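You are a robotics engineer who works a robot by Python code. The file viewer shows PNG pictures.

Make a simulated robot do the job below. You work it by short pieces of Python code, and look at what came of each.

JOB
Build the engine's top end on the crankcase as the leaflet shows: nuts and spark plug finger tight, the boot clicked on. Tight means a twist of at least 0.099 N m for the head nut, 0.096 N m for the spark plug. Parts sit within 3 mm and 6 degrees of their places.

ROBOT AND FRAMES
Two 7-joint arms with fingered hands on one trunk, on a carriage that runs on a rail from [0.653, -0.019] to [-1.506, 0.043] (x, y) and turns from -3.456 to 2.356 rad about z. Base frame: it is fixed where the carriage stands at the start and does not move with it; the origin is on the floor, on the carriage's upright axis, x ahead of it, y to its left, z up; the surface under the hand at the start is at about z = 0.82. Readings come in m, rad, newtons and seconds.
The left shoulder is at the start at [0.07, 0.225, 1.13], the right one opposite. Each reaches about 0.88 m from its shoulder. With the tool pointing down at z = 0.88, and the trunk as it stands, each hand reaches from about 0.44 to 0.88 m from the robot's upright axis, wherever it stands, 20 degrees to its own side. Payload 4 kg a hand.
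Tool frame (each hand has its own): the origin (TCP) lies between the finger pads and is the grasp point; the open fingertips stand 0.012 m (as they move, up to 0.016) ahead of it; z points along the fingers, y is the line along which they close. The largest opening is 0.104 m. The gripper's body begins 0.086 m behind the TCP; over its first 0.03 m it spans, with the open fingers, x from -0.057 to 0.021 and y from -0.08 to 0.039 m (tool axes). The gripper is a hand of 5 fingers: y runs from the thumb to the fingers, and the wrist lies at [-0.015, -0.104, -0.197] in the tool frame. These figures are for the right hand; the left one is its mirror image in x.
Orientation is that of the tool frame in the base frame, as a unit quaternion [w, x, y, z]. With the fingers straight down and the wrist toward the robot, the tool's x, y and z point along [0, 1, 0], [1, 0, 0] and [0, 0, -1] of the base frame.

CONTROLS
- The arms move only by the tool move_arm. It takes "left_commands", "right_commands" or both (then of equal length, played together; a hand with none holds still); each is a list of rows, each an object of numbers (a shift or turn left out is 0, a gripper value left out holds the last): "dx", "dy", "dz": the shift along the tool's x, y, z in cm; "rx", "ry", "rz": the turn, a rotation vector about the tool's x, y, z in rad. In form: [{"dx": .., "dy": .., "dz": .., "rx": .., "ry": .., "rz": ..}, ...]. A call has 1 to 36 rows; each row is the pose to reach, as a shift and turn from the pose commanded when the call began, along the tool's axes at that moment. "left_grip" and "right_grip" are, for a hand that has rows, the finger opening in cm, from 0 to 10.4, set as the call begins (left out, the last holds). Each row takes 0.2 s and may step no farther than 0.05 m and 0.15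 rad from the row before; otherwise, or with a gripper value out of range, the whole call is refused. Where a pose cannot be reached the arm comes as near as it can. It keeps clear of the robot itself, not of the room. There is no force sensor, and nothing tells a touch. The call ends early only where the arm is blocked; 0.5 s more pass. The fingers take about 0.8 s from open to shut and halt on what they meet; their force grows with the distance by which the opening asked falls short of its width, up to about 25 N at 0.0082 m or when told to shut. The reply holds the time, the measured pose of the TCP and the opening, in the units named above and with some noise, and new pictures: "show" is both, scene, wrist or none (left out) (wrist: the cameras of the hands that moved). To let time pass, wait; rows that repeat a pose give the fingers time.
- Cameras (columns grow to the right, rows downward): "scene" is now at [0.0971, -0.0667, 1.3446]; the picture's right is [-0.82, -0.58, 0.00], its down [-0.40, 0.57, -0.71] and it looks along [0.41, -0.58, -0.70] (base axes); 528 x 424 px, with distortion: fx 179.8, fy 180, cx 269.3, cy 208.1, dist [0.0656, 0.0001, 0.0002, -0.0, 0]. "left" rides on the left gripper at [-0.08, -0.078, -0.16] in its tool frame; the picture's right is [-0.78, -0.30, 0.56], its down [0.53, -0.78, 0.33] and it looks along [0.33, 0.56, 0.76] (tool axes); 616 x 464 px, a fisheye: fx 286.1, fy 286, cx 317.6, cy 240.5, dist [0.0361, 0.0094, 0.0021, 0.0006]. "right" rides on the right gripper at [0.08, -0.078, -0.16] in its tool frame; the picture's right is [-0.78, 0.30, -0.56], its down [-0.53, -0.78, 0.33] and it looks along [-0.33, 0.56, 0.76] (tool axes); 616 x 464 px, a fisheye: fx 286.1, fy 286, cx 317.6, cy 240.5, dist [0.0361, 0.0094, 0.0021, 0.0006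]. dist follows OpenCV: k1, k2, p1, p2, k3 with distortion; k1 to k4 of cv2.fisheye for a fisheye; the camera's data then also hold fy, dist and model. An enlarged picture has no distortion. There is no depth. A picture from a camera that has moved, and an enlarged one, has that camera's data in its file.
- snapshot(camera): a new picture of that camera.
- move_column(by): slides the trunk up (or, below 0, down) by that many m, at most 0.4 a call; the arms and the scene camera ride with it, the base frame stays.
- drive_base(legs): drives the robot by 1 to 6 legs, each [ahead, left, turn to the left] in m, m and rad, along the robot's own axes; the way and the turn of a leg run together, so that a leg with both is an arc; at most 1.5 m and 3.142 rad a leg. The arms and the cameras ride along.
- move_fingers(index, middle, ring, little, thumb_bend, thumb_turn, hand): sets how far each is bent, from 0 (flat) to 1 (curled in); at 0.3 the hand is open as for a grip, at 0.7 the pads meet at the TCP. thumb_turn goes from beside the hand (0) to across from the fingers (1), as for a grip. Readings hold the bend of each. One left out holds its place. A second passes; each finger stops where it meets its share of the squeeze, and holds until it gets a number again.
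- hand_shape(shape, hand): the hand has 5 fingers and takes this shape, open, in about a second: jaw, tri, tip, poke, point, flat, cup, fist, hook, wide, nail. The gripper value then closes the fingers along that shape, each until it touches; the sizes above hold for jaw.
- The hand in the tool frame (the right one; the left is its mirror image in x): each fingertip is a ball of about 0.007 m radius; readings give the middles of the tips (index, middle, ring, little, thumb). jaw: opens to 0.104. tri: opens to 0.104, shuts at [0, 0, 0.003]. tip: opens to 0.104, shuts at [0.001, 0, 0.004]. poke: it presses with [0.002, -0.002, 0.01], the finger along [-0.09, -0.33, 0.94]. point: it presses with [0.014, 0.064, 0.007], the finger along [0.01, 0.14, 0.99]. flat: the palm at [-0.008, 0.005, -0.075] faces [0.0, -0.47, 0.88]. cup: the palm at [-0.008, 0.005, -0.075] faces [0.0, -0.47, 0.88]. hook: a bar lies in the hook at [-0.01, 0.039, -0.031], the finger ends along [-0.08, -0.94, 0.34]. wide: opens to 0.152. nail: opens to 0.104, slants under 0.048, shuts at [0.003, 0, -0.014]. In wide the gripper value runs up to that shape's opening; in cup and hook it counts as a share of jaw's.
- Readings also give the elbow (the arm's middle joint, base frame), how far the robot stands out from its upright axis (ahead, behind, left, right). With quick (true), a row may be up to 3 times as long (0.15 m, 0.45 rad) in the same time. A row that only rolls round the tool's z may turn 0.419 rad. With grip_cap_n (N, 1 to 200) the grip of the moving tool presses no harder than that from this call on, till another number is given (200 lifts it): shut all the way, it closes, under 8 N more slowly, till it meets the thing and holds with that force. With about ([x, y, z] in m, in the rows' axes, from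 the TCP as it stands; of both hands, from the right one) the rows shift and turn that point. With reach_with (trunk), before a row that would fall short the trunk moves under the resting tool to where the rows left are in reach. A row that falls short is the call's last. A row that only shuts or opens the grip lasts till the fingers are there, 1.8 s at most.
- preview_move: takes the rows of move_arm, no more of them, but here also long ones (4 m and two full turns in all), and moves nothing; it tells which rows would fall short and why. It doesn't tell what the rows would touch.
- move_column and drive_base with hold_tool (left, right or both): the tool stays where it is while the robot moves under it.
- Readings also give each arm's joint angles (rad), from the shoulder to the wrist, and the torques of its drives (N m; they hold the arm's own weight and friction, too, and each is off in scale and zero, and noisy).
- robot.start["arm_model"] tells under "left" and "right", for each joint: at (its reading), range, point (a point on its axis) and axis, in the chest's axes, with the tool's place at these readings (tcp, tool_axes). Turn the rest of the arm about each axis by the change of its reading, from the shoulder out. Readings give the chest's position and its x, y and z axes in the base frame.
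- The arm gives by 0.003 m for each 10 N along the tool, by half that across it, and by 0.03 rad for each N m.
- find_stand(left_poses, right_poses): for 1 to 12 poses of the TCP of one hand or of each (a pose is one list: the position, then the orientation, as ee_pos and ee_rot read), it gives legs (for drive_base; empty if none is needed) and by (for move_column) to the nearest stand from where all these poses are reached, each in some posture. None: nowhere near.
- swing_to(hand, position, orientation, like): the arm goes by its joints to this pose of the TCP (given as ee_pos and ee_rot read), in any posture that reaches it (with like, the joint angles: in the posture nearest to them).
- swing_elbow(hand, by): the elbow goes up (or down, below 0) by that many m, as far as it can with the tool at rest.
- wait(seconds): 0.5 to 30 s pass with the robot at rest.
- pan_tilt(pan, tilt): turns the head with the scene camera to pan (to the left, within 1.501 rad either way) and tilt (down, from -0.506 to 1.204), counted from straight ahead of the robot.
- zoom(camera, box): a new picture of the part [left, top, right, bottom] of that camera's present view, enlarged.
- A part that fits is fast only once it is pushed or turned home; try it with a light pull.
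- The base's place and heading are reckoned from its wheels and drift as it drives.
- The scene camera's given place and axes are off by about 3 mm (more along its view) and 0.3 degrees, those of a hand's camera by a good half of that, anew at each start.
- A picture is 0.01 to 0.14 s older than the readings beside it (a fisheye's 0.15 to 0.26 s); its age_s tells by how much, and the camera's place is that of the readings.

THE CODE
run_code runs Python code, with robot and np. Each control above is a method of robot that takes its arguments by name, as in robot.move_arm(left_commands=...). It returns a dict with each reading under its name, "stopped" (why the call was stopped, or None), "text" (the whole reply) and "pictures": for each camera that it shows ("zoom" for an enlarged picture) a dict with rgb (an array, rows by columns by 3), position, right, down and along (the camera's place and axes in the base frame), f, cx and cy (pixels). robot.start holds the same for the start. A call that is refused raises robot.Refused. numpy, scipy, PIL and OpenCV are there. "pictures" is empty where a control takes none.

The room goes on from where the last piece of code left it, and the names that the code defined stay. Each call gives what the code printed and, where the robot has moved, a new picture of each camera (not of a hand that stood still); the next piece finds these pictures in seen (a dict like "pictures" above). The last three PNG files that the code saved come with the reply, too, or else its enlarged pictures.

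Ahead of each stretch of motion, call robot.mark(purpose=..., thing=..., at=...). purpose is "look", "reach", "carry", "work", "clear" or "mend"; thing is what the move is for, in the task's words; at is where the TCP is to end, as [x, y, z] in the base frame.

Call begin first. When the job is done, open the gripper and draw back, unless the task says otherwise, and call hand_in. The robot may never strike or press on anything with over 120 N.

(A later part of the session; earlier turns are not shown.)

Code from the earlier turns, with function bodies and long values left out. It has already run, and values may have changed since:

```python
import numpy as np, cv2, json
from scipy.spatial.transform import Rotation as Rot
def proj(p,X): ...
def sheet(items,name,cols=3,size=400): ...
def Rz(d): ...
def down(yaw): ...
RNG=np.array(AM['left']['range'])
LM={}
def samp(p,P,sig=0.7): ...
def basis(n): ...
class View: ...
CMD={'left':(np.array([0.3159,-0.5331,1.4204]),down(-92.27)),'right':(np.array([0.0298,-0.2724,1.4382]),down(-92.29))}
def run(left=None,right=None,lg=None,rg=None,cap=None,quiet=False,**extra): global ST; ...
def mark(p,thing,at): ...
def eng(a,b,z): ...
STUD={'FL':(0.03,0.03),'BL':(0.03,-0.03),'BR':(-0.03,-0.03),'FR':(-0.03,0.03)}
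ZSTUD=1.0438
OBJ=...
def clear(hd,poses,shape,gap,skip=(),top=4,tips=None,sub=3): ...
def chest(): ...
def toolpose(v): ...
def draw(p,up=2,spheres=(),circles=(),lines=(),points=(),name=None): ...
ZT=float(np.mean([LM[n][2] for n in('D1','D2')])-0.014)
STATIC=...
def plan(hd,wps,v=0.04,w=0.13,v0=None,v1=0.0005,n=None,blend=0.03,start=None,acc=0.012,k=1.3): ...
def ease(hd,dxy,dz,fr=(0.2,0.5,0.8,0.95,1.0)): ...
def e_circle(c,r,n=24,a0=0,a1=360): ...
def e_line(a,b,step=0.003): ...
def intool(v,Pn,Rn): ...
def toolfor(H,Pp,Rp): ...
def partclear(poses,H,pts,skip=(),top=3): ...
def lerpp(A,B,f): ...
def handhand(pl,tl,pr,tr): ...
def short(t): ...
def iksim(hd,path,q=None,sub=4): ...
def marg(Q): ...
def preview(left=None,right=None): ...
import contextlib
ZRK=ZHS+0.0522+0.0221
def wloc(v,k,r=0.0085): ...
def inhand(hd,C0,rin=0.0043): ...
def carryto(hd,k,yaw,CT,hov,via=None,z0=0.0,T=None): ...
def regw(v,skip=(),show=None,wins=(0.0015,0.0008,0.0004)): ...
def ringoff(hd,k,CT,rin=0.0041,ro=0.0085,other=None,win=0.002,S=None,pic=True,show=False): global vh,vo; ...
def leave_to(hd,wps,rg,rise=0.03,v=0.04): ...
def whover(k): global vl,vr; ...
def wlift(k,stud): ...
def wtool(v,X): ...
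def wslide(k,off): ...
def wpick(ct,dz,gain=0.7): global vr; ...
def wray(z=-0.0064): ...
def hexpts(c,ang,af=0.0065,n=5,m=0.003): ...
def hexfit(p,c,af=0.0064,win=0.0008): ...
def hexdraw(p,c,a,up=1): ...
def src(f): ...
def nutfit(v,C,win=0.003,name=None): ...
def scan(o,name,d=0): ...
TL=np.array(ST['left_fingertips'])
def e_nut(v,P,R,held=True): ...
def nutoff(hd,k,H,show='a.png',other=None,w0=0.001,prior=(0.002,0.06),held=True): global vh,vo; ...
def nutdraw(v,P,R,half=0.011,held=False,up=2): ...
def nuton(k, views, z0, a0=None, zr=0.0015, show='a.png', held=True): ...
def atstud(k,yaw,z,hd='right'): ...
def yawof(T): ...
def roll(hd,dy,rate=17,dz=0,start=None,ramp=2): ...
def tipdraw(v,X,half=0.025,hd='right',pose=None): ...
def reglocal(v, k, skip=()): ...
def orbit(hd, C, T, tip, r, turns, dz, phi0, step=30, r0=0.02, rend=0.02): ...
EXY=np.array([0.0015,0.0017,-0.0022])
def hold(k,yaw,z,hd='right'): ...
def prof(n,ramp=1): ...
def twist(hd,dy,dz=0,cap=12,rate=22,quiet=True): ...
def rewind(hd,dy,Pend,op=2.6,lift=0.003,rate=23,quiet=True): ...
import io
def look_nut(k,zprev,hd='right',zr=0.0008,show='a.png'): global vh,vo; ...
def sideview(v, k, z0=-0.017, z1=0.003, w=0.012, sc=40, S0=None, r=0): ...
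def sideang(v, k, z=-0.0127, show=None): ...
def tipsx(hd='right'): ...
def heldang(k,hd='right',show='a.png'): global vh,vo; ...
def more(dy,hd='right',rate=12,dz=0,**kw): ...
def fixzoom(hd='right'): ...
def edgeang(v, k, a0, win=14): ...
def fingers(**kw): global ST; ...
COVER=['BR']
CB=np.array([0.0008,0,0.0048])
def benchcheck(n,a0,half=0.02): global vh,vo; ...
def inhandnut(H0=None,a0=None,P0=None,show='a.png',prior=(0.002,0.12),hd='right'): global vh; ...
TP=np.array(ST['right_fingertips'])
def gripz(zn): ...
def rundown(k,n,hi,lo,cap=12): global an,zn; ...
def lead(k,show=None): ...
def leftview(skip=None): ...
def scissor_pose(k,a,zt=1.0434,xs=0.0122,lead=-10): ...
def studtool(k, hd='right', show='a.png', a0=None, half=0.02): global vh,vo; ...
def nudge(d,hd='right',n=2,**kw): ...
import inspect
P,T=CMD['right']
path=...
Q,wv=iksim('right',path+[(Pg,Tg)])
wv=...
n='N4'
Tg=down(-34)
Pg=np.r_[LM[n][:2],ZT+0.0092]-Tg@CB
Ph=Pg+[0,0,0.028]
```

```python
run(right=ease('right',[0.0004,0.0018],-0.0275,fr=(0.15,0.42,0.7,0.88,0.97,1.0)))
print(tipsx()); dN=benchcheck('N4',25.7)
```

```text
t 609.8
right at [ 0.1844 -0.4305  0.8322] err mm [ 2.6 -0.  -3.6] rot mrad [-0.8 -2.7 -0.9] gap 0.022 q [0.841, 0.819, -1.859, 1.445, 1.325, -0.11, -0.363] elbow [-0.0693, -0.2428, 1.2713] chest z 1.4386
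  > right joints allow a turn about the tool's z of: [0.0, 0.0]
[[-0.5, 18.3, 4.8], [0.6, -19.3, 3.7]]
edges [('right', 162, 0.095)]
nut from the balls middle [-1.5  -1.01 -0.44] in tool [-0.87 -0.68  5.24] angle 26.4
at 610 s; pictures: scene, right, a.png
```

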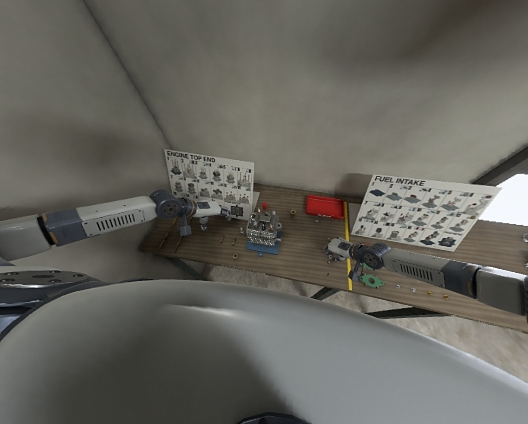

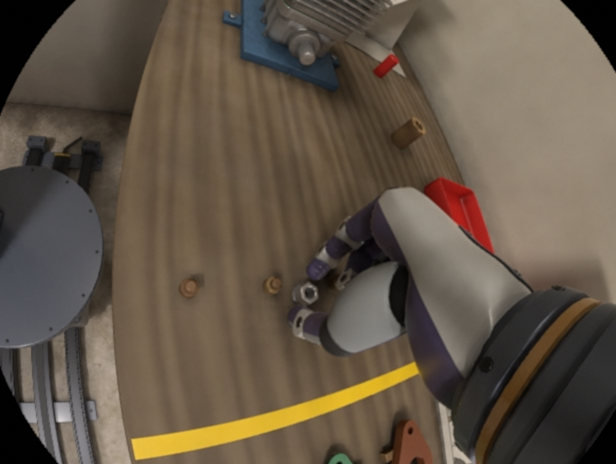

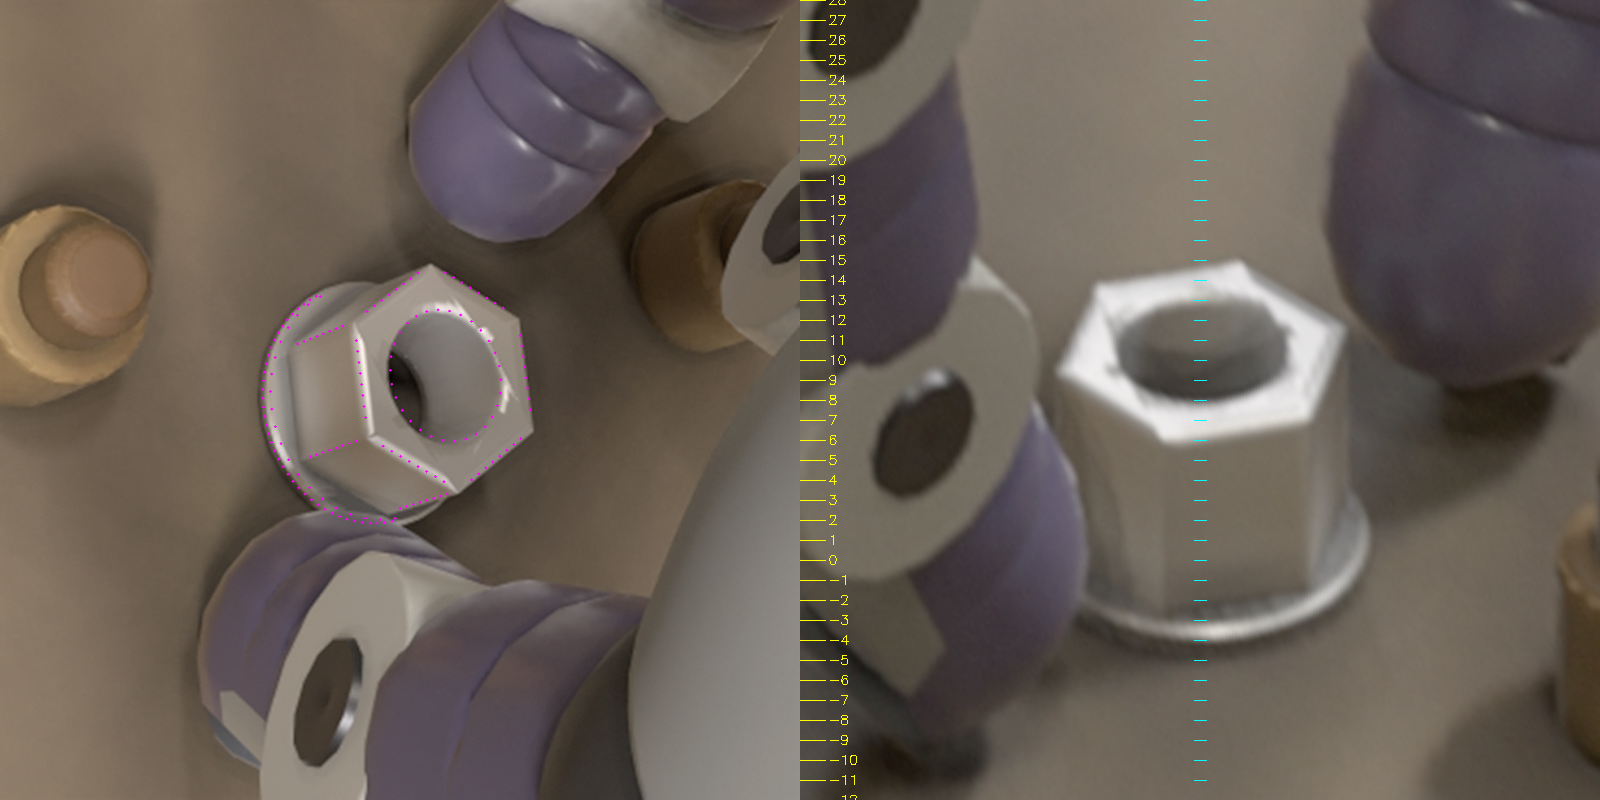

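```python
run(right=[CMD['right']],rg=0,cap=10)
print(tipsx()); HNUT=inhandnut(None,26,np.r_[LM['N4'][:2],ZT])
```

```text
t 611.4
right at [ 0.1844 -0.4305  0.8323] err mm [ 2.6 -0.  -3.5] rot mrad [ 0.1 -4.5 -0.9] gap 0.0086 q [0.841, 0.819, -1.859, 1.447, 1.323, -0.11, -0.363] elbow [-0.0693, -0.2428, 1.2713] chest z 1.4386
  > right joints allow a turn about the tool's z of: [0.0, 0.0]
[[1.1, 11.3, 3.4], [-0.3, -11.5, 2.0]]
edges [('right', 86, 0.099)]
part in tool [ 0.02 -2.42 12.25] tilt deg [ 5.81 -3.16] yaw 13.07
at 611 s; pictures: scene, right, a.png
```

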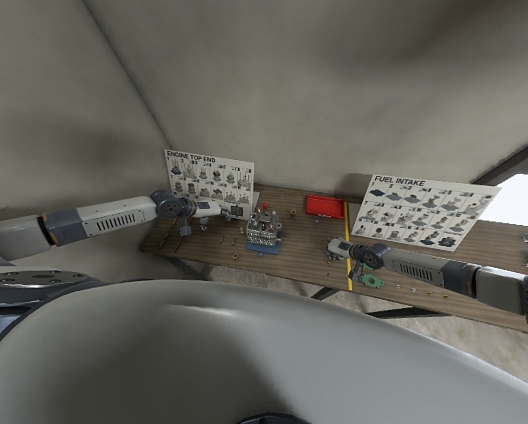

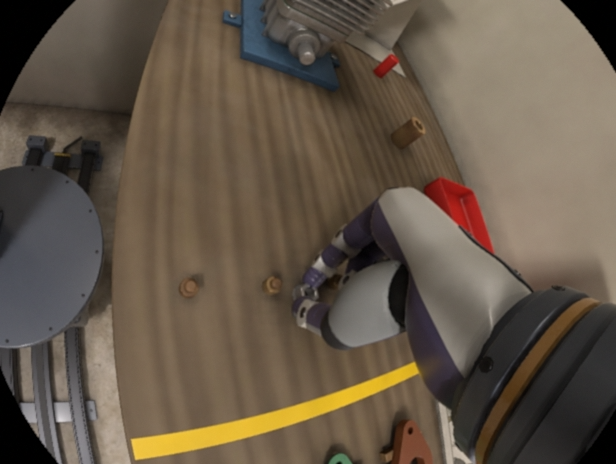

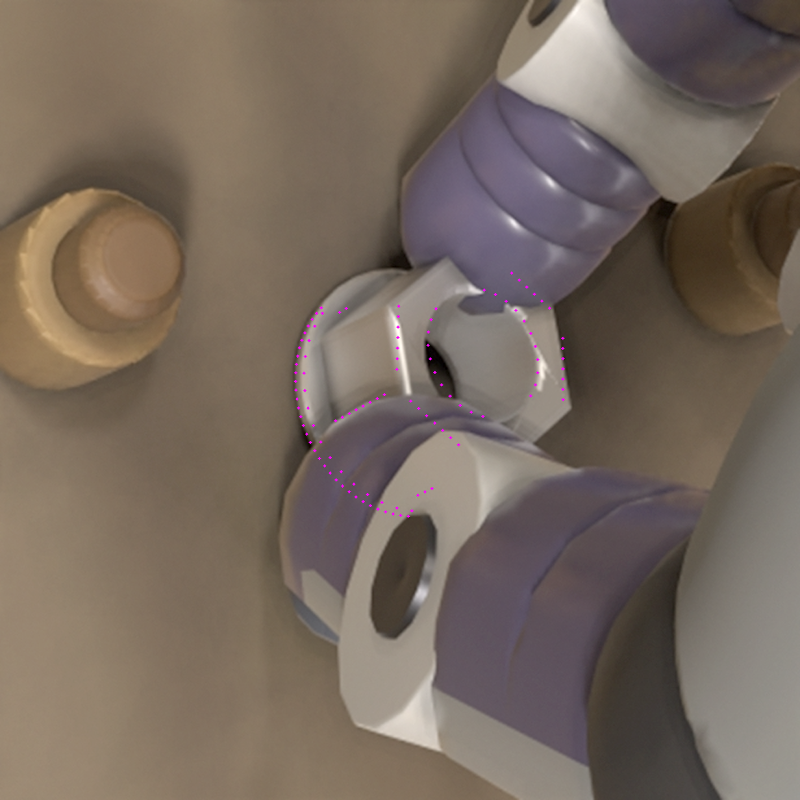

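```python
def nutgrid(v,P0,R0,span=0.002,angs=np.arange(-10,11,2.),half=0.016):
    # held nut: shift across the view and turn about its axis
    p=v.look(P0+R0@[0,0,0.005],half); a,b=basis(P0-v.o); g=np.arange(-span,span+1e-9,0.0001); A_,B_=np.meshgrid(g,g); D=A_.ravel()[:,None]*a+B_.ravel()[:,None]*b; best=[]
    for an_ in angs:
        R=R0@Rz(an_); E=e_nut(v,P0,R,False); X=P0+np.array([e[0] for e in E])@R.T; Tn=np.array([e[1] for e in E])@R.T
        d=X-v.o; d/=np.linalg.norm(d,axis=1)[:,None]; nn=np.cross(d,Tn); nn/=np.linalg.norm(nn,axis=1)[:,None]; Y=X[None]+D[:,None]
        A=samp(p,Y+nn*0.00015,0.8); B=samp(p,Y-nn*0.00015,0.8); pur=lambda I:(I[...,2]>I[...,1]*1.04+1)
        gq=np.sqrt(np.linalg.norm(A-B,axis=-1)/(A.mean(-1)+B.mean(-1)+60)); gq=np.where(pur(A)|pur(B),0.15,gq).mean(1); best.append((gq.max(),an_,gq.argmax()))
    s,an_,i=max(best); return P0+D[i],R0@Rz(an_),round(float(s),3)
vh=View('right'); P,T=toolpose(vh); Pn,Rn,s=nutgrid(vh,np.r_[(P+T@[-0.0005,-0.0001,0])[:2],ZT],Rz(-34)); print(s); intool(vh,Pn,Rn)
Pn,Rn=edgefitv([vh],Pn,Rn,lambda v,P,R:e_nut(v,P,R),wins=(0.0004,0.0003,0.0002),prior=(0.0005,0.05),occ=False,half=0.016,tile=0.016); HNUT=intool(vh,Pn,Rn)
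vo=View('left')
with contextlib.redirect_stdout(io.StringIO()): regw(vo,skip=COVER)
sheet([nutdraw(vh,Pn,Rn,0.016),nutdraw(vo,Pn,Rn,0.016)],'a.png',2,800)
```

```text
0.33
part in tool [-0.96 -0.42 14.48] tilt deg [0. 0.] yaw -32.0
edges [('right', 91, 0.062)]
part in tool [-0.67 -0.82 13.8 ] tilt deg [ 0.62 -0.06] yaw -33.01
at 611 s; pictures: a.png
```

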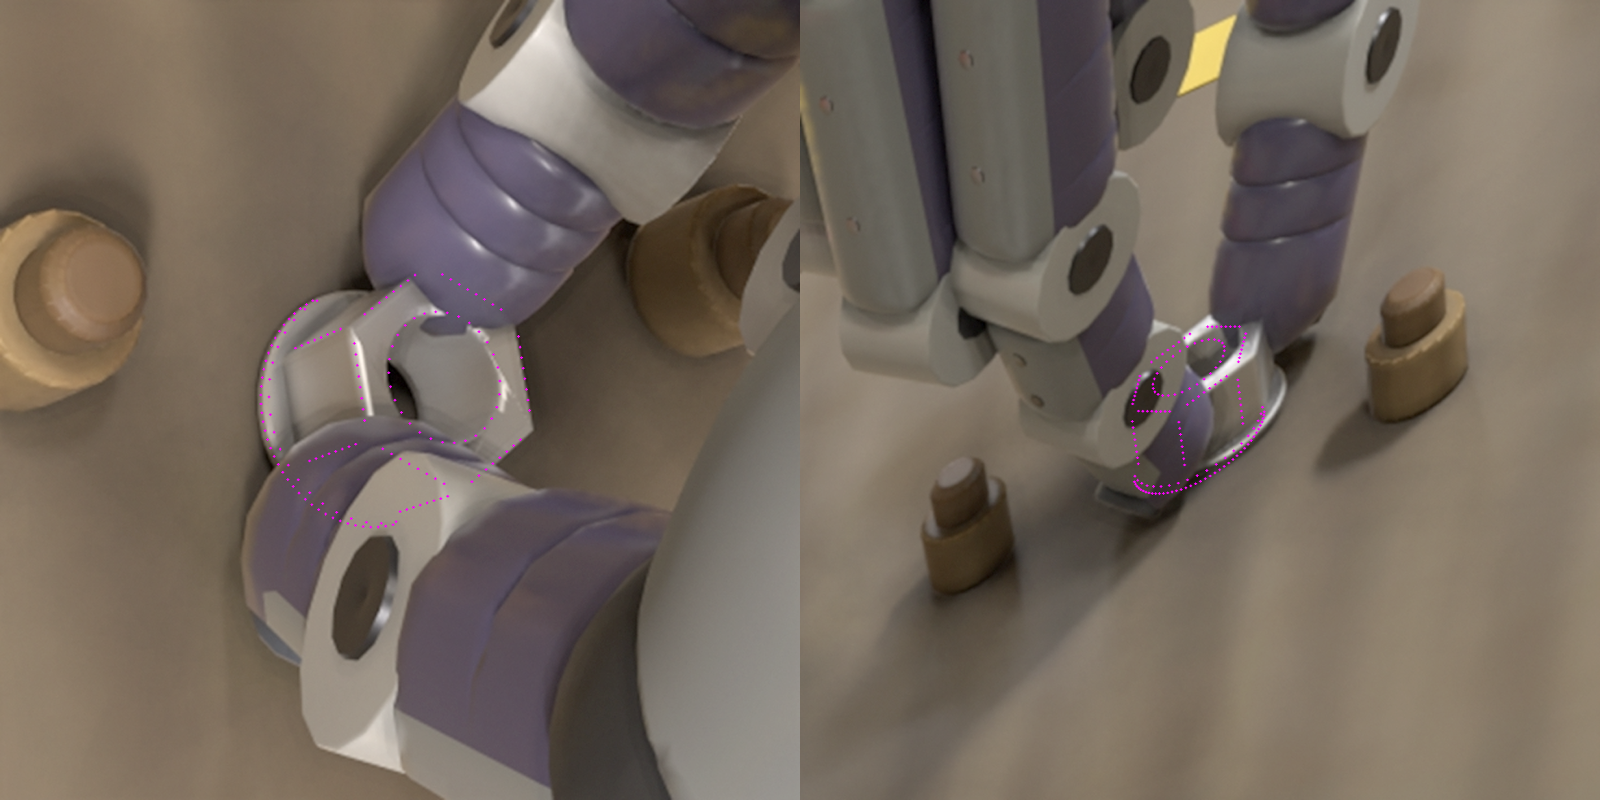

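```python
STATIC.remove('N4'); OBJ.pop('N4'); k='FR'
S=eng(*STUD[k],ZSTUD); hi=140
def nutpose(yaw,z):
    T=down(yaw); R=T@HNUT[1]; a=np.degrees(np.arctan2(R[1,0],R[0,0])); P,T=toolfor(HNUT,S+[0,0,z],Rz(a)); return P-EXY,T
Pe,Te=nutpose(hi,0.006); P,T=CMD['right']
wps=[(P+[0,0,0.05],T,0.03),(np.r_[0.26,-0.43,1.02],down(0),0.08),(np.r_[0.37,-0.43,1.095],down(75),0.06),(Pe+[-0.004,0,0.022],down(hi-4),0.015),(Pe,Te)]
path=plan('right',wps,v=0.04,w=0.14,v0=0.005)
Q,wv=iksim('right',path); print(len(path),wv,marg(Q)); print(np.round(Q[::2],2)); print(clear('right',path[3:],'tip',0.009,tips=TP), partclear(path[3:],HNUT,np.array([[0,0,0],[.008,0,0],[-.008,0,0],[0,.008,0],[0,-.008,0]])))
print(short(preview(right=path)))
st=[hold(k,y,1.046) for y in range(hi,-110,-10)]; Q2,wv=iksim('right',st,Q[-1]); print(wv); print(np.round(Q2[::2],2)); print(clear('right',st,'tip',0.009,tips=TP,skip=('studFR',))); print(min(handhand(CMD['left'],TL,p,TP) for p in st)); print(RNG)
```

```text
28 0.0 [1.58 0.17 0.7  0.71 0.86 0.15 0.3 ]
[[ 0.82  0.86 -1.8   1.5   1.24 -0.16 -0.31]
 [ 0.9   0.94 -1.78  1.67  1.24 -0.28 -0.31]
 [ 1.08  0.93 -1.82  1.78  1.54 -0.46 -0.67]
 [ 1.16  0.87 -1.77  1.8   1.72 -0.66 -0.93]
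 [ 1.21  0.77 -1.73  1.76  1.84 -0.86 -1.15]
 [ 1.25  0.66 -1.7   1.69  1.92 -1.04 -1.34]
 [ 1.28  0.53 -1.69  1.61  1.97 -1.21 -1.52]
 [ 1.31  0.4  -1.69  1.53  2.   -1.37 -1.69]
 [ 1.34  0.27 -1.7   1.43  2.   -1.52 -1.86]
 [ 1.36  0.14 -1.72  1.34  1.98 -1.64 -2.05]
 [ 1.37  0.01 -1.75  1.25  1.93 -1.75 -2.25]
 [ 1.38 -0.11 -1.79  1.18  1.87 -1.82 -2.47]
 [ 1.38 -0.2  -1.84  1.12  1.8  -1.86 -2.64]
 [ 1.36 -0.23 -1.87  1.08  1.77 -1.86 -2.7 ]]
[(12.8, 'studFR', 'thumb'), (23.4, 'bridge', 'thumb'), (25.9, 'railR', 'f0'), (28.1, 'adjust', 'thumb')] [(8.2, 'studFR'), (21.6, 'bridge'), (22.8, 'railR')]
every row is in reach
0.0
[[ 1.32 -0.24 -1.89  1.05  1.75 -1.82 -2.72]
 [ 1.3  -0.18 -1.82  1.02  1.84 -1.77 -2.47]
 [ 1.27 -0.1  -1.76  1.05  1.91 -1.67 -2.2 ]
 [ 1.25  0.01 -1.71  1.15  1.95 -1.51 -1.92]
 [ 1.23  0.12 -1.68  1.28  1.95 -1.31 -1.62]
 [ 1.23  0.24 -1.68  1.43  1.89 -1.08 -1.29]
 [ 1.25  0.33 -1.73  1.59  1.75 -0.84 -0.88]
 [ 1.28  0.38 -1.81  1.73  1.41 -0.65 -0.28]
 [ 1.21  0.41 -1.76  1.85  0.92 -0.74  0.38]
 [ 1.08  0.4  -1.66  1.93  0.58 -0.99  0.82]
 [ 0.98  0.34 -1.6   1.96  0.39 -1.28  1.15]
 [ 0.9   0.24 -1.56  1.93  0.27 -1.56  1.42]
 [ 0.84  0.13 -1.51  1.85  0.2  -1.81  1.65]]
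[(4.9, 'bridge', 'f0'), (7.5, 'railR', 'f0'), (11.8, 'adjust', 'f0'), (18.2, 'cam', 'f0')]
(np.float64(108.9), 'camera', 'camera')
[[-1.1519  2.9671]
 [-0.4014  2.5656]
 [-2.5656  2.5656]
 [ 0.0349  2.5133]
 [-2.8623  2.8623]
 [-2.0071  2.0071]
 [-3.002   3.002 ]]
at 611 s; pictures: scene
```

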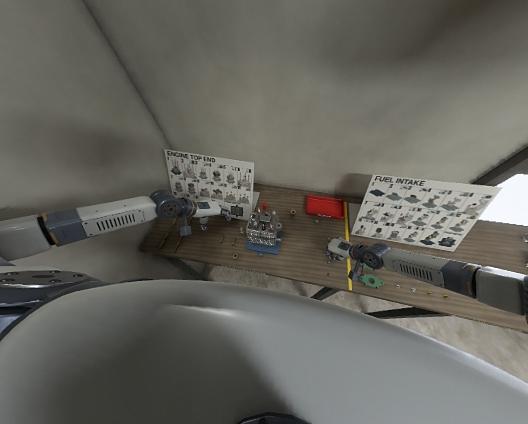

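```python
hi,lo=120,-67
Pe,Te=nutpose(hi,0.006); P,T=CMD['right']
wps=[(P+[0,0,0.05],T,0.03),(np.r_[0.26,-0.43,1.02],down(-2),0.08),(np.r_[0.37,-0.43,1.095],down(66),0.06),(Pe+[-0.004,0,0.022],down(hi-4),0.015),(Pe,Te)]
path=plan('right',wps,v=0.04,w=0.14,v0=0.005)
mark('carry','head nut',Pe+EXY-[0,0,0.014])
run(right=path+[path[-1]])
print(tipsx()); Pn,Rn,Hn=nutoff('right',k,HNUT,w0=.0015)
```

```text
t 616.7
right at [ 0.4545 -0.4334  1.0624] err mm [ 1.   0.6 -3.8] rot mrad [-0.1 -3.2 -3.5] gap 0.0087 q [1.26, -0.169, -1.703, 1.037, 1.758, -1.862, -2.429] elbow [0.238, -0.3882, 1.3345] chest z 1.437
  > right joints allow a turn about the tool's z of: [4.014, -0.698]
[[1.2, 10.2, 4.2], [1.0, -11.6, 2.9]]
   right regw ['N3'] shift at studs [ 0.11 -0.57  1.01]
   left regw ['scF', 'hold'] shift at studs [-0.15  0.03  0.47]
right true [ 0.4551 -0.4319  1.0646] err mm [ 1.58  2.1  -1.65] rot [-0.2 -0.5 -2.8]
edges [('right', 88, 0.045), ('left', 0, None)]
part in tool [-0.55 -0.3  14.94] tilt deg [ 2.33 -1.72] yaw 116.86
OFFSET [-0.29  0.79  5.42]
at 617 s; pictures: scene, right, a.png
```

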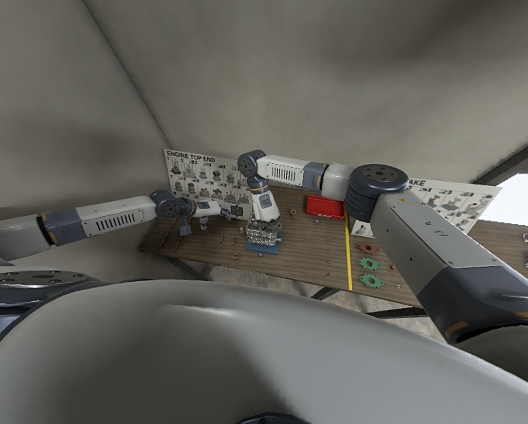

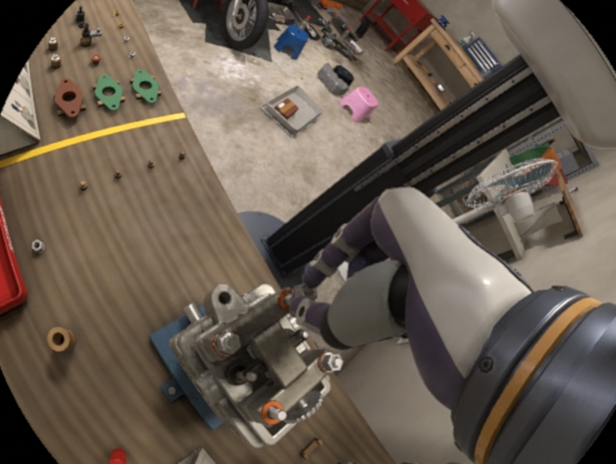

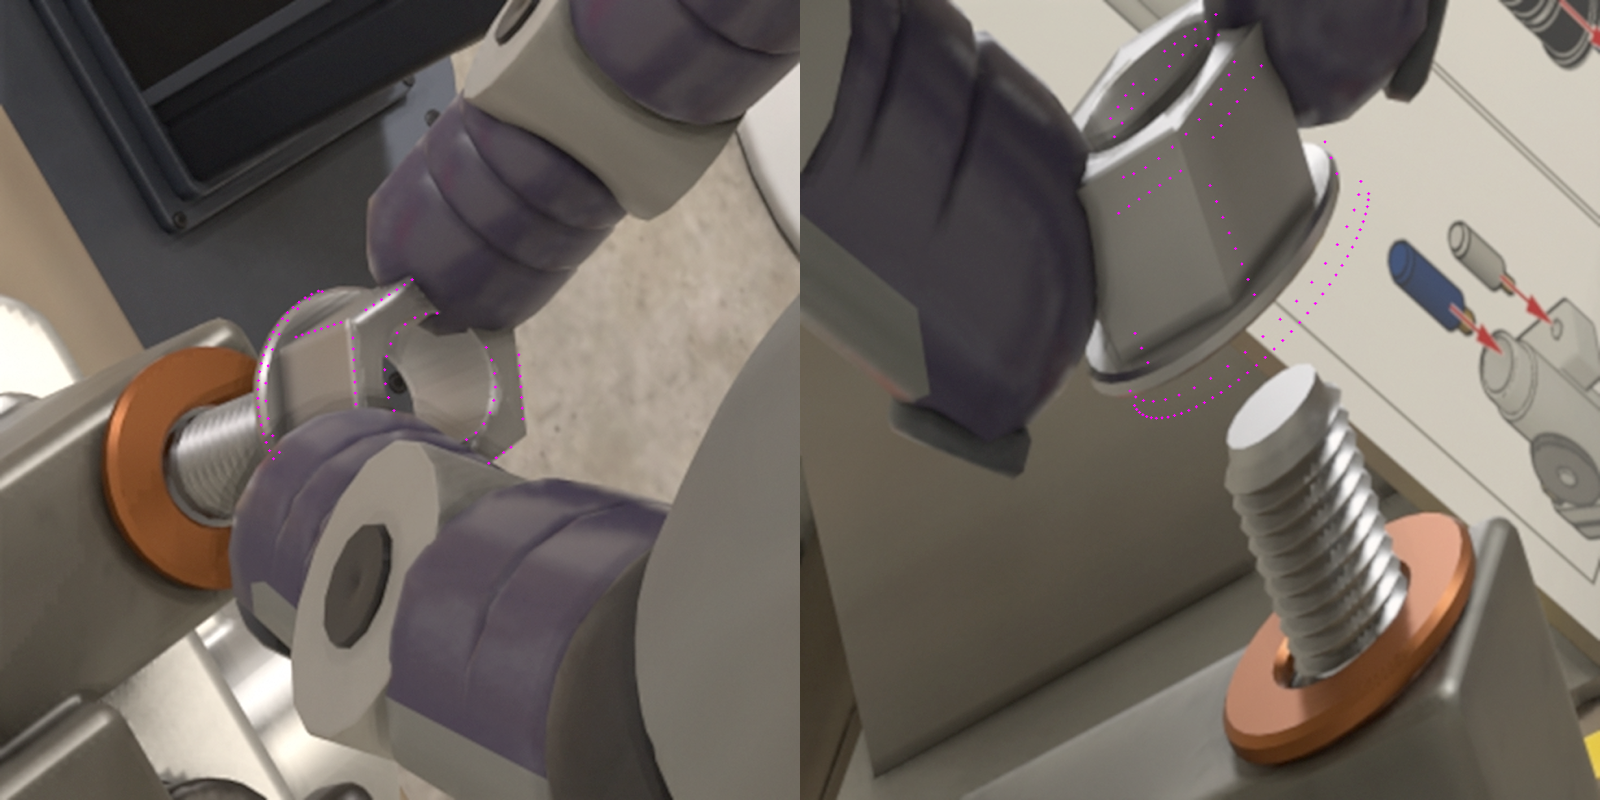

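```python
def shiftreg(v,E,C,span=0.004,half=0.02):
    X=np.array([e[0] for e in E]); Tn=np.array([e[1] for e in E]); d=X-v.o; d/=np.linalg.norm(d,axis=1)[:,None]; nn=np.cross(d,Tn); nn/=np.linalg.norm(nn,axis=1)[:,None]
    a,b=basis(C-v.o); g=np.arange(-span,span+1e-9,0.0001); A_,B_=np.meshgrid(g,g); D=A_.ravel()[:,None]*a+B_.ravel()[:,None]*b; p=v.look(C,half); Y=X[None]+D[:,None]
    A=samp(p,Y+nn*0.00015,0.8); B=samp(p,Y-nn*0.00015,0.8); pur=lambda I:(I[...,2]>I[...,1]*1.04+1)
    gq=np.sqrt(np.linalg.norm(A-B,axis=-1)/(A.mean(-1)+B.mean(-1)+60)); sc=np.where(pur(A)|pur(B),0.15,gq).mean(1); sh=D[sc.argmax()]; return sh,round(float(sc.max()),3)
def studE(v,k):
    S=eng(*STUD[k],ZSTUD); d=S-v.o; ex=np.array([d[1],-d[0],0]); ex/=np.linalg.norm(ex); ca=np.degrees(np.arctan2(-d[1],-d[0]))
    E=e_circle(S,0.003,24)+e_circle(np.r_[S[:2],ZRK+0.0002],0.0085,30,ca-80,ca+80)
    for s in(-1,1): E+=e_line(S+s*0.0039*ex-[0,0,0.003],S+s*0.0039*ex-[0,0,0.012],0.001)
    return E,S
def nutover(k,H,hd='right'):
    global vh,vo
    vh=View(hd); vo=View('left'); P,T=toolpose(vh); o0=vh.o.copy()
    with contextlib.redirect_stdout(io.StringIO()): regw(vo,skip=COVER+[k]); regw(vh,skip=COVER+[k])
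    for v in (vo,vh):
        E,S=studE(v,k); sh,s=shiftreg(v,E,S-[0,0,0.006],0.003 if v is vo else 0.0012); print(v.cam,'stud shift',np.round(sh*1000,2),s)
        if v is vo: v.o=v.o-sh
    P,T=toolpose(vh); Pn=P+T@H[0]; Rn=T@H[1]; A=np.zeros((3,3)); b=np.zeros(3)
    for v in (vh,vo):
        p,R,s=nutgrid(v,Pn,Rn,0.003,np.arange(-6,7,2.)); d=p-v.o; d/=np.linalg.norm(d); M=np.eye(3)-np.outer(d,d); A+=M; b+=M@p; print(v.cam,np.round((p-Pn)*1000,2),s)
    Pn=np.linalg.solve(A,b)
    Pn,Rn=edgefitv([vh,vo],Pn,Rn,lambda v,P,R:e_nut(v,P,R,True),wins=(0.0006,0.0004,0.0003,0.0002),prior=(0.001,0.06),occ=False,half=0.014,tile=0.014)
    Hn=intool(vh,Pn,Rn); print('OFFSET',np.round((Pn-S)*1000,2))
    ims=[]
    for v in (vh,vo):
        E=studE(v,k)[0]; En=e_nut(v,Pn,Rn,False); X=np.r_[np.array([e[0] for e in E]),Pn+np.array([e[0] for e in En])@Rn.T]; p=v.look((Pn+S)/2,0.02); ims.append(dots(p,X))
    sheet(ims,'a.png',2,800); return Pn,Rn,Hn
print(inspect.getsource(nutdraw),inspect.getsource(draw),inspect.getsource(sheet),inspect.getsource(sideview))
```

```text
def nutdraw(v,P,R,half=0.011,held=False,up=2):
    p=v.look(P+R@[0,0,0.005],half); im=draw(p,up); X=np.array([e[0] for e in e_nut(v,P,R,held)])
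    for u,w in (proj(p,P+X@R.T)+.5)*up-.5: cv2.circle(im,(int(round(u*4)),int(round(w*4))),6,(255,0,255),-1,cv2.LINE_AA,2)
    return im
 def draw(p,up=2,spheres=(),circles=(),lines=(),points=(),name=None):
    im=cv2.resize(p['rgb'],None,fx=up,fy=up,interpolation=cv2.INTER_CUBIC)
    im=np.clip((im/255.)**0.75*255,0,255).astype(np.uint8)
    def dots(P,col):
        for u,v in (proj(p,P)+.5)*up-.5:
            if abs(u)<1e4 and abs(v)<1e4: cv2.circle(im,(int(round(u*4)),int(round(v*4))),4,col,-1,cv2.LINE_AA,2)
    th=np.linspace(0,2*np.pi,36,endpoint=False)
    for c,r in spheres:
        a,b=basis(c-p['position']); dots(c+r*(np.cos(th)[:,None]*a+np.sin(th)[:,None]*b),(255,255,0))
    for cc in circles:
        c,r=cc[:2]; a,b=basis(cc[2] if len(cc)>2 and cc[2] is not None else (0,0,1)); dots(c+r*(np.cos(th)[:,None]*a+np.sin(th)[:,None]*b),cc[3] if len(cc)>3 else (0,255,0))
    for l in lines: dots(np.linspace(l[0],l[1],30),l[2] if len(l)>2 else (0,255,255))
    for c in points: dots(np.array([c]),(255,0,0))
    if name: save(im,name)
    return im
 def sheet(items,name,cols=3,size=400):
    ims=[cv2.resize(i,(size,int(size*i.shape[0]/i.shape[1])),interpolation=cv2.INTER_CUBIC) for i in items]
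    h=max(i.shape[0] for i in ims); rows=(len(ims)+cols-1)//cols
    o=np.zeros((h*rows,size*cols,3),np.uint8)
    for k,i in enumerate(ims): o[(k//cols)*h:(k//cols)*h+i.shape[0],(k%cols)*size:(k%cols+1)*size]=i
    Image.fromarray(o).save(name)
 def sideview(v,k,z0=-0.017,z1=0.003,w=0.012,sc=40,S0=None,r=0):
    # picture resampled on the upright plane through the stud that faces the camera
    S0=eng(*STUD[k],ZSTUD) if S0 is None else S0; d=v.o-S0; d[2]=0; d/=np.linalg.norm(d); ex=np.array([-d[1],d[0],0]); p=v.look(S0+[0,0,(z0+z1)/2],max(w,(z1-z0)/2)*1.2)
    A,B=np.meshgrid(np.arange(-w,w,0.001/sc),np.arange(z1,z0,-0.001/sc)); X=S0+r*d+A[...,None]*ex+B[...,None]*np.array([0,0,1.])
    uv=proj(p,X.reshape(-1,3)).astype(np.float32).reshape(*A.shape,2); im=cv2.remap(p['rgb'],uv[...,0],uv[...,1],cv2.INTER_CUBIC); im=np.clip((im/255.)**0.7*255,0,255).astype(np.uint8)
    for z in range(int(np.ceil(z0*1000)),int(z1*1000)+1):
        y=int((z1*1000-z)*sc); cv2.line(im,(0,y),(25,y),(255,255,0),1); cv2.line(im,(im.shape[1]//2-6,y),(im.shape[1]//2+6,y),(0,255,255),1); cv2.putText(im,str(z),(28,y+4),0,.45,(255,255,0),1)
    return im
at 617 s; pictures: none, as the robot has not moved
```

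```python
def dots(p,X,up=2,col=(255,0,255)):
    im=draw(p,up)
    for u,w in (proj(p,X)+.5)*up-.5:
        if abs(u)<1e4 and abs(w)<1e4: cv2.circle(im,(int(round(u*4)),int(round(w*4))),6,col,-1,cv2.LINE_AA,2)
    return im
Pn,Rn,Hn=nutover(k,HNUT)
```

```text
left stud shift [ 0.05 -0.06 -0.06] 0.55
right stud shift [ 0.   -0.26 -0.15] 0.398
right [-0.3  -0.32 -0.25] 0.296
left [ 0.2  -0.8   0.35] 0.404
edges [('right', 85, 0.047), ('left', 0, None)]
part in tool [-0.49 -0.33 14.77] tilt deg [ 2.43 -2.31] yaw 117.0
OFFSET [-0.37  0.71  5.67]
at 617 s; pictures: a.png
```

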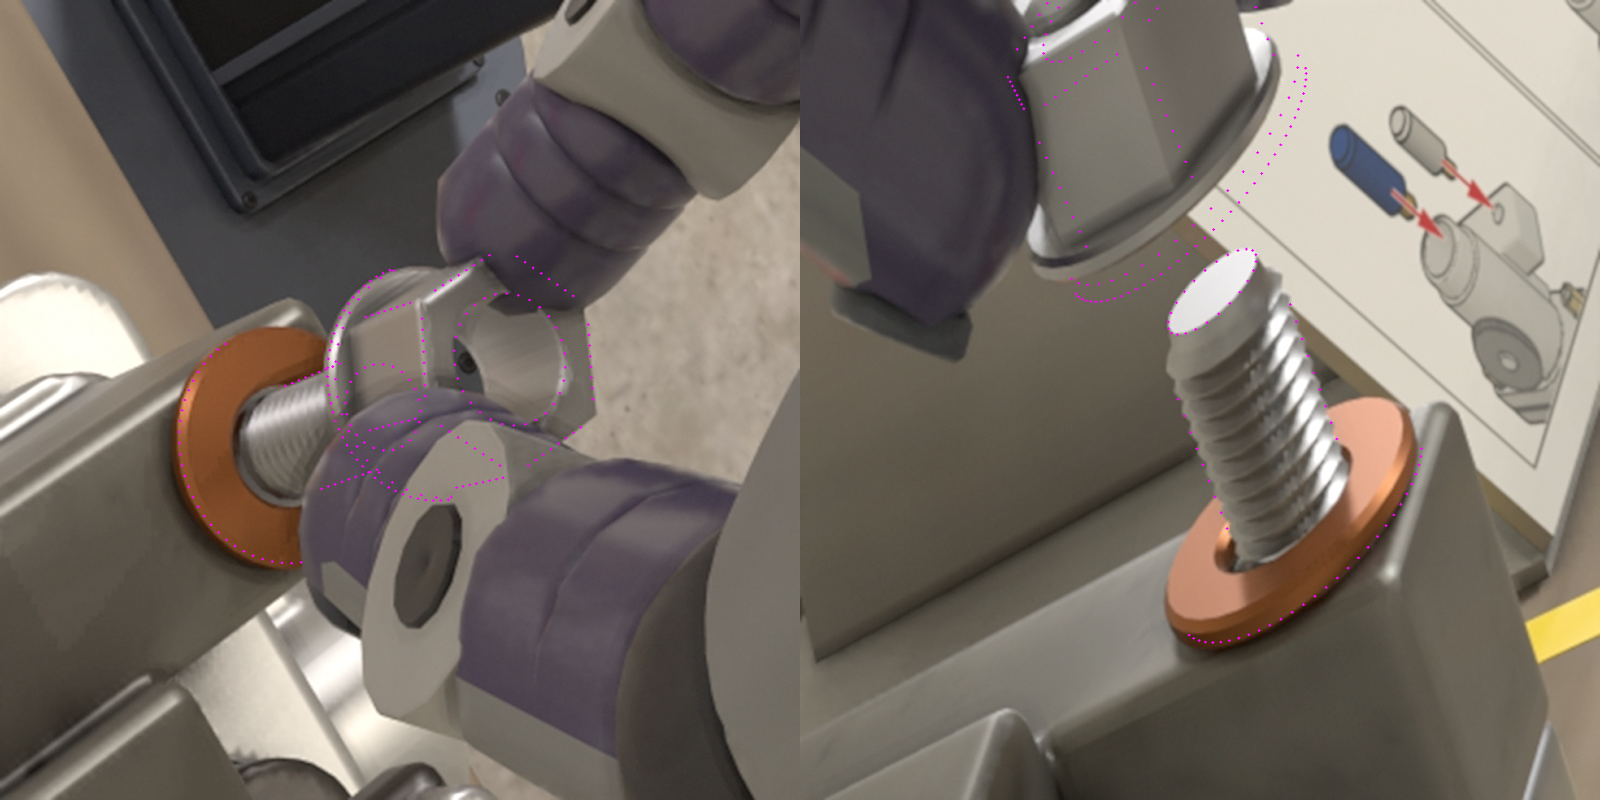

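```python
s_=inspect.getsource(nutover).replace("e_nut(v,P,R,True)","e_nut(v,P,R,v is vh)"); exec(s_)
Pn,Rn,Hn=nutover(k,HNUT)
```

```text
left stud shift [ 0.05 -0.06 -0.06] 0.544
right stud shift [ 0.   -0.26 -0.15] 0.397
right [-0.2  -0.41 -0.29] 0.298
left [ 0.2  -0.8   0.35] 0.413
edges [('right', 85, 0.045), ('left', 0, None)]
part in tool [-0.49 -0.35 14.76] tilt deg [ 2.32 -2.12] yaw 117.2
OFFSET [-0.36  0.69  5.67]
at 617 s; pictures: a.png
```

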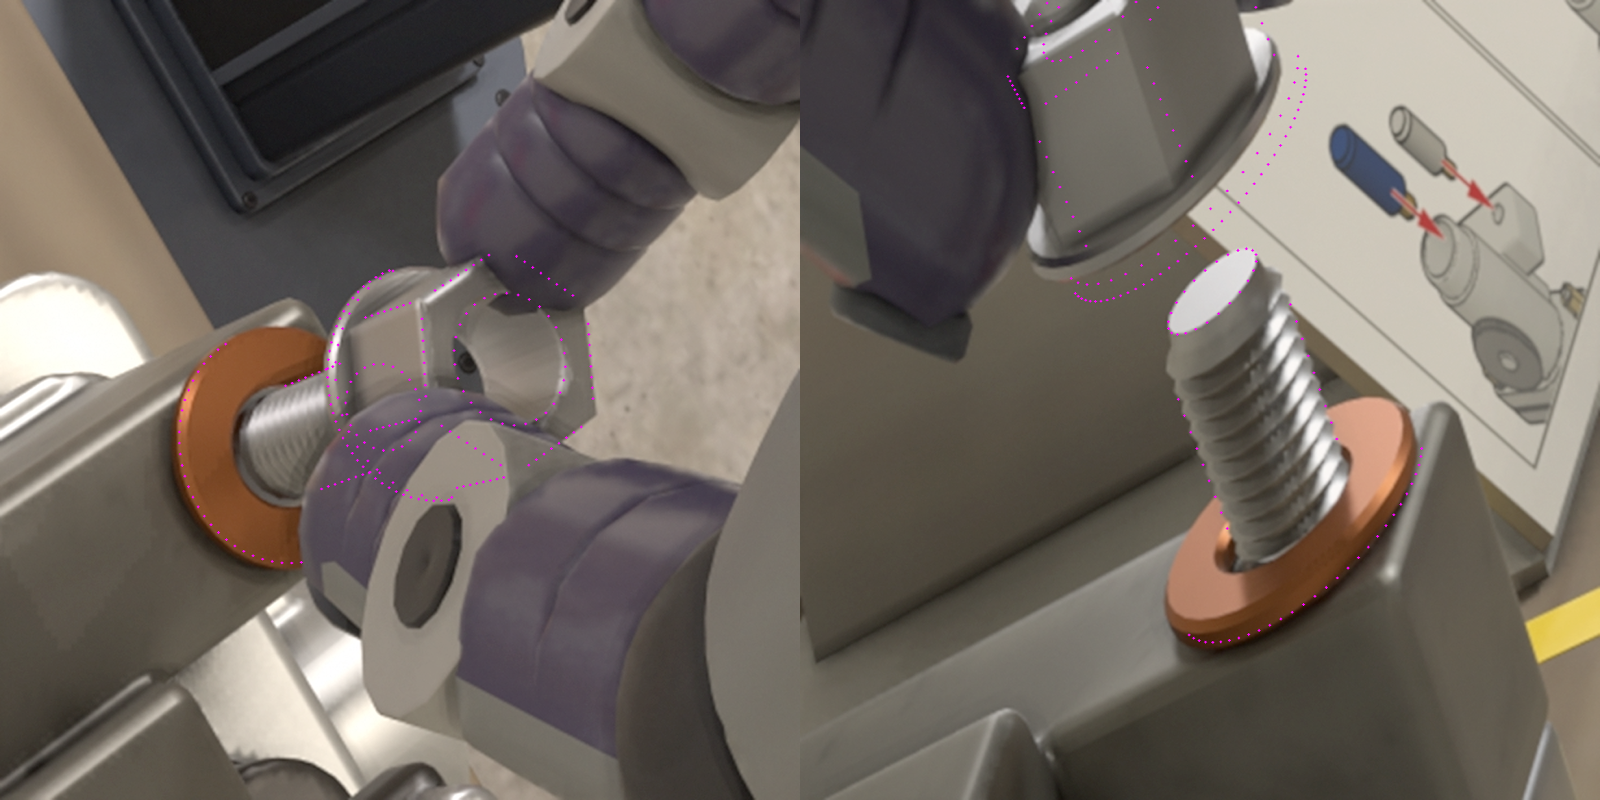

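```python
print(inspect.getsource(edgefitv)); print(vo.o, vo.sees(S), vo.sees(Pn)); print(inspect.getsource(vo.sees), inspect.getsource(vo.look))
```

```text
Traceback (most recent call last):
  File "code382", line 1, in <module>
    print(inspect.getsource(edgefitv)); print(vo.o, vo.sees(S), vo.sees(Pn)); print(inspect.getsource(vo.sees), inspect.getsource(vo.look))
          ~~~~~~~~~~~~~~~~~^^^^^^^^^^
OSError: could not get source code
at 617 s; pictures: none, as the robot has not moved
```

```python
from scipy.optimize import minimize
def scorefit(views,P0,R0,Ef,C=None,half=0.016,sig=(0.0003,0.00015),rot=True,prior=(0.004,0.15),w=None):
    pics=[v.look(P0+R0@[0,0,0.005] if C is None else C,half) for v in views]; Es=[Ef(v,P0,R0) for v in views]; Es=[(np.array([e[0] for e in E]),np.array([e[1] for e in E])) for E in Es]
    pur=lambda I:(I[...,2]>I[...,1]*1.04+1)
    def f(x,s):
        R=Rot.from_rotvec(x[3:]*0.05*rot).as_matrix()@R0; P=P0+x[:3]*0.0005; tot=0
        for j,(v,p,(X,Tn)) in enumerate(zip(views,pics,Es)):
            X=P+X@R.T; Tn=Tn@R.T; d=X-v.o; d/=np.linalg.norm(d,axis=1)[:,None]; nn=np.cross(d,Tn); nn/=np.linalg.norm(nn,axis=1)[:,None]
            A=samp(p,X+nn*s,0.8 if s<0.0002 else 2.0); B=samp(p,X-nn*s,0.8 if s<0.0002 else 2.0); g=np.sqrt(np.linalg.norm(A-B,axis=-1)/(A.mean(-1)+B.mean(-1)+60)); tot+=np.where(pur(A)|pur(B),0.2,g).mean()*(1 if w is None else w[j])
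        return -tot+0.01*(((x[:3]*0.0005/prior[0])**2).sum()+((x[3:]*0.05/prior[1])**2).sum())
    x=np.zeros(6)
    for s in sig:
        r=minimize(f,x,args=(s,),method='Nelder-Mead',options=dict(initial_simplex=x+np.r_[np.zeros((1,6)),np.eye(6)*s/0.0005],xatol=0.02,fatol=1e-4,maxfev=600)); x=r.x
    return P0+x[:3]*0.0005,Rot.from_rotvec(x[3:]*0.05*rot).as_matrix()@R0,round(-r.fun/len(views),3)
def nutover(k,H,hd='right'):
    global vh,vo
    vh=View(hd); vo=View('left')
    with contextlib.redirect_stdout(io.StringIO()): regw(vo,skip=COVER+[k]); regw(vh,skip=COVER+[k])
    E,S=studE(vo,k); sh,s=shiftreg(vo,E,S-[0,0,0.006],0.004); vo.o=vo.o-sh; print('left shift',np.round(sh*1000,2),s)
    P,T=toolpose(vh); Pn=P+T@H[0]; Rn=T@H[1]; A=np.zeros((3,3)); b=np.zeros(3)
    for v in (vh,vo):
        p,R,s=nutgrid(v,Pn,Rn,0.003,np.arange(-6,7,2.)); d=p-v.o; d/=np.linalg.norm(d); M=np.eye(3)-np.outer(d,d); A+=M; b+=M@p; print(v.cam,np.round((p-Pn)*1000,2),s)
    Pn=np.linalg.solve(A,b); print('rays',np.round((Pn-S)*1000,2))
    Pn,Rn,s=scorefit([vh,vo],Pn,Rn,lambda v,P,R:e_nut(v,P,R,False))
    Hn=intool(vh,Pn,Rn); print('OFFSET',np.round((Pn-S)*1000,2),s); ims=[]
    for v in (vh,vo):
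        E=studE(v,k)[0]; En=e_nut(v,Pn,Rn,False); X=np.r_[np.array([e[0] for e in E]),Pn+np.array([e[0] for e in En])@Rn.T]; ims.append(dots(v.look((Pn+S)/2+[0,0,0.003],0.02),X))
    sheet(ims,'a.png',2,800); return Pn,Rn,Hn
Pn,Rn,Hn=nutover(k,HNUT); print(vo.o)
```

```text
left shift [ 0.05 -0.06 -0.06] 0.544
right [-0.2  -0.41 -0.29] 0.297
left [ 0.15 -0.74  0.41] 0.41
rays [-0.17 -0.45  6.84]
part in tool [ 0.14 -1.57 13.41] tilt deg [0.55 0.85] yaw 117.79
OFFSET [-0.24 -0.66  6.93] 0.37
[ 0.6903 -0.3302  1.1464]
at 617 s; pictures: a.png
```

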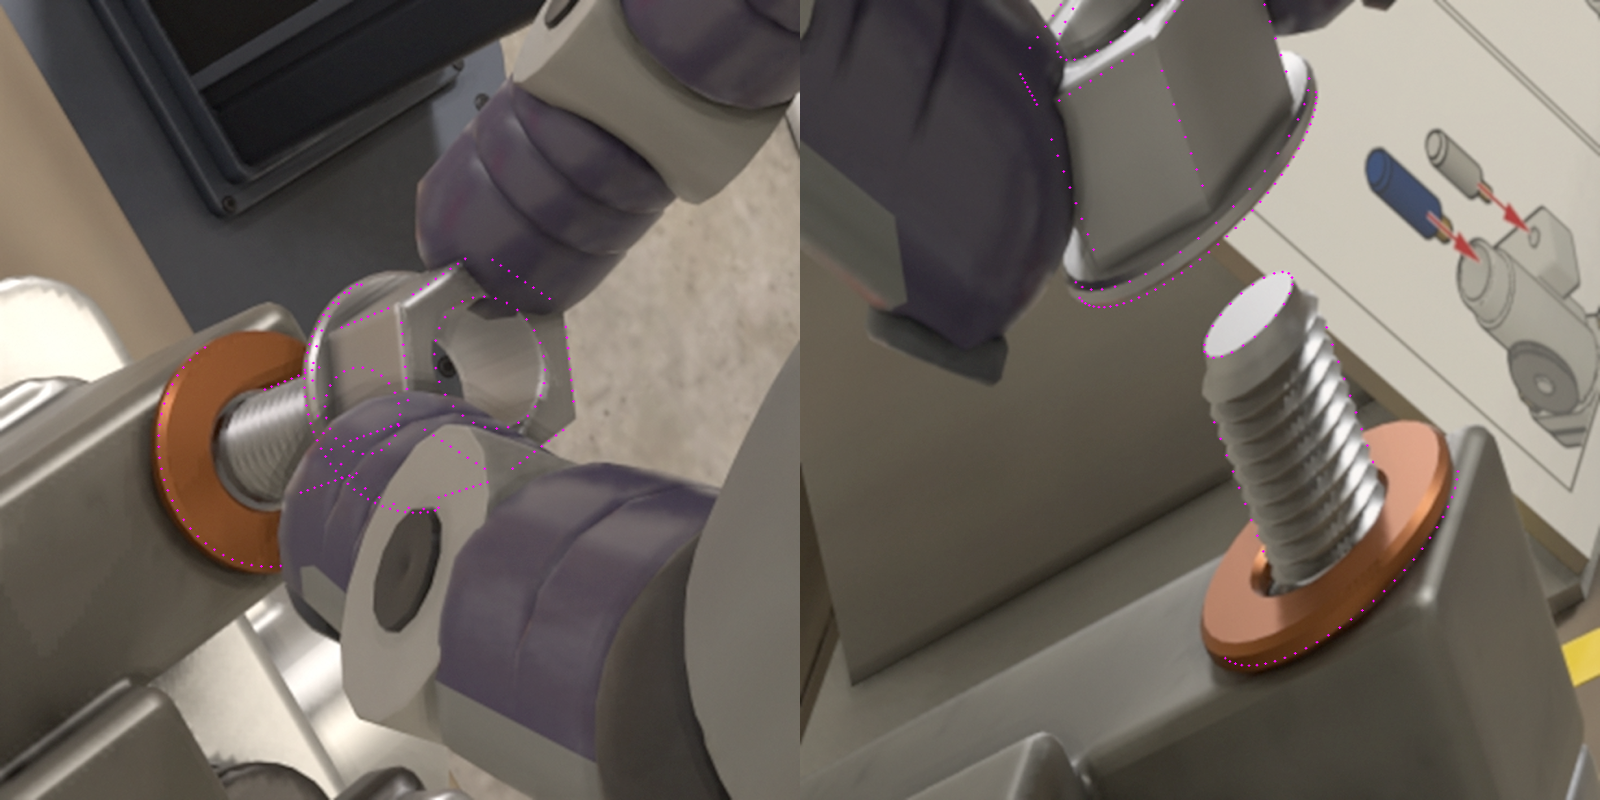

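```python
run(right=ease('right',[0.0002,0.0004],-0.0146,fr=(0.15,0.36,0.55,0.72,0.87,0.96,1.0)))
print(tipsx()); HNUT=Hn; Pn,Rn,Hn=nutover(k,HNUT)
```

```text
t 618.3
right at [ 0.4552 -0.4336  1.0493] err mm [ 1.5 -0.  -2.3] rot mrad [-0.1 -3.2 -3.5] gap 0.0085 q [1.236, -0.182, -1.716, 1.005, 1.738, -1.848, -2.45] elbow [0.2403, -0.3867, 1.3261] chest z 1.437
  > right joints allow a turn about the tool's z of: [5.061, -0.698]
[[2.1, 9.2, 3.5], [0.6, -12.4, 3.1]]
left shift [-0.32 -0.74  1.4 ] 0.35
right [-0.2   0.1   0.03] 0.3
left [ 0.43  0.83 -1.73] 0.358
rays [ 0.2   0.6  -8.55]
part in tool [-0.74 -0.94 15.23] tilt deg [-0.48  0.37] yaw 118.94
OFFSET [ 0.45  0.64 -8.67] 0.332
at 618 s; pictures: scene, right, a.png
```

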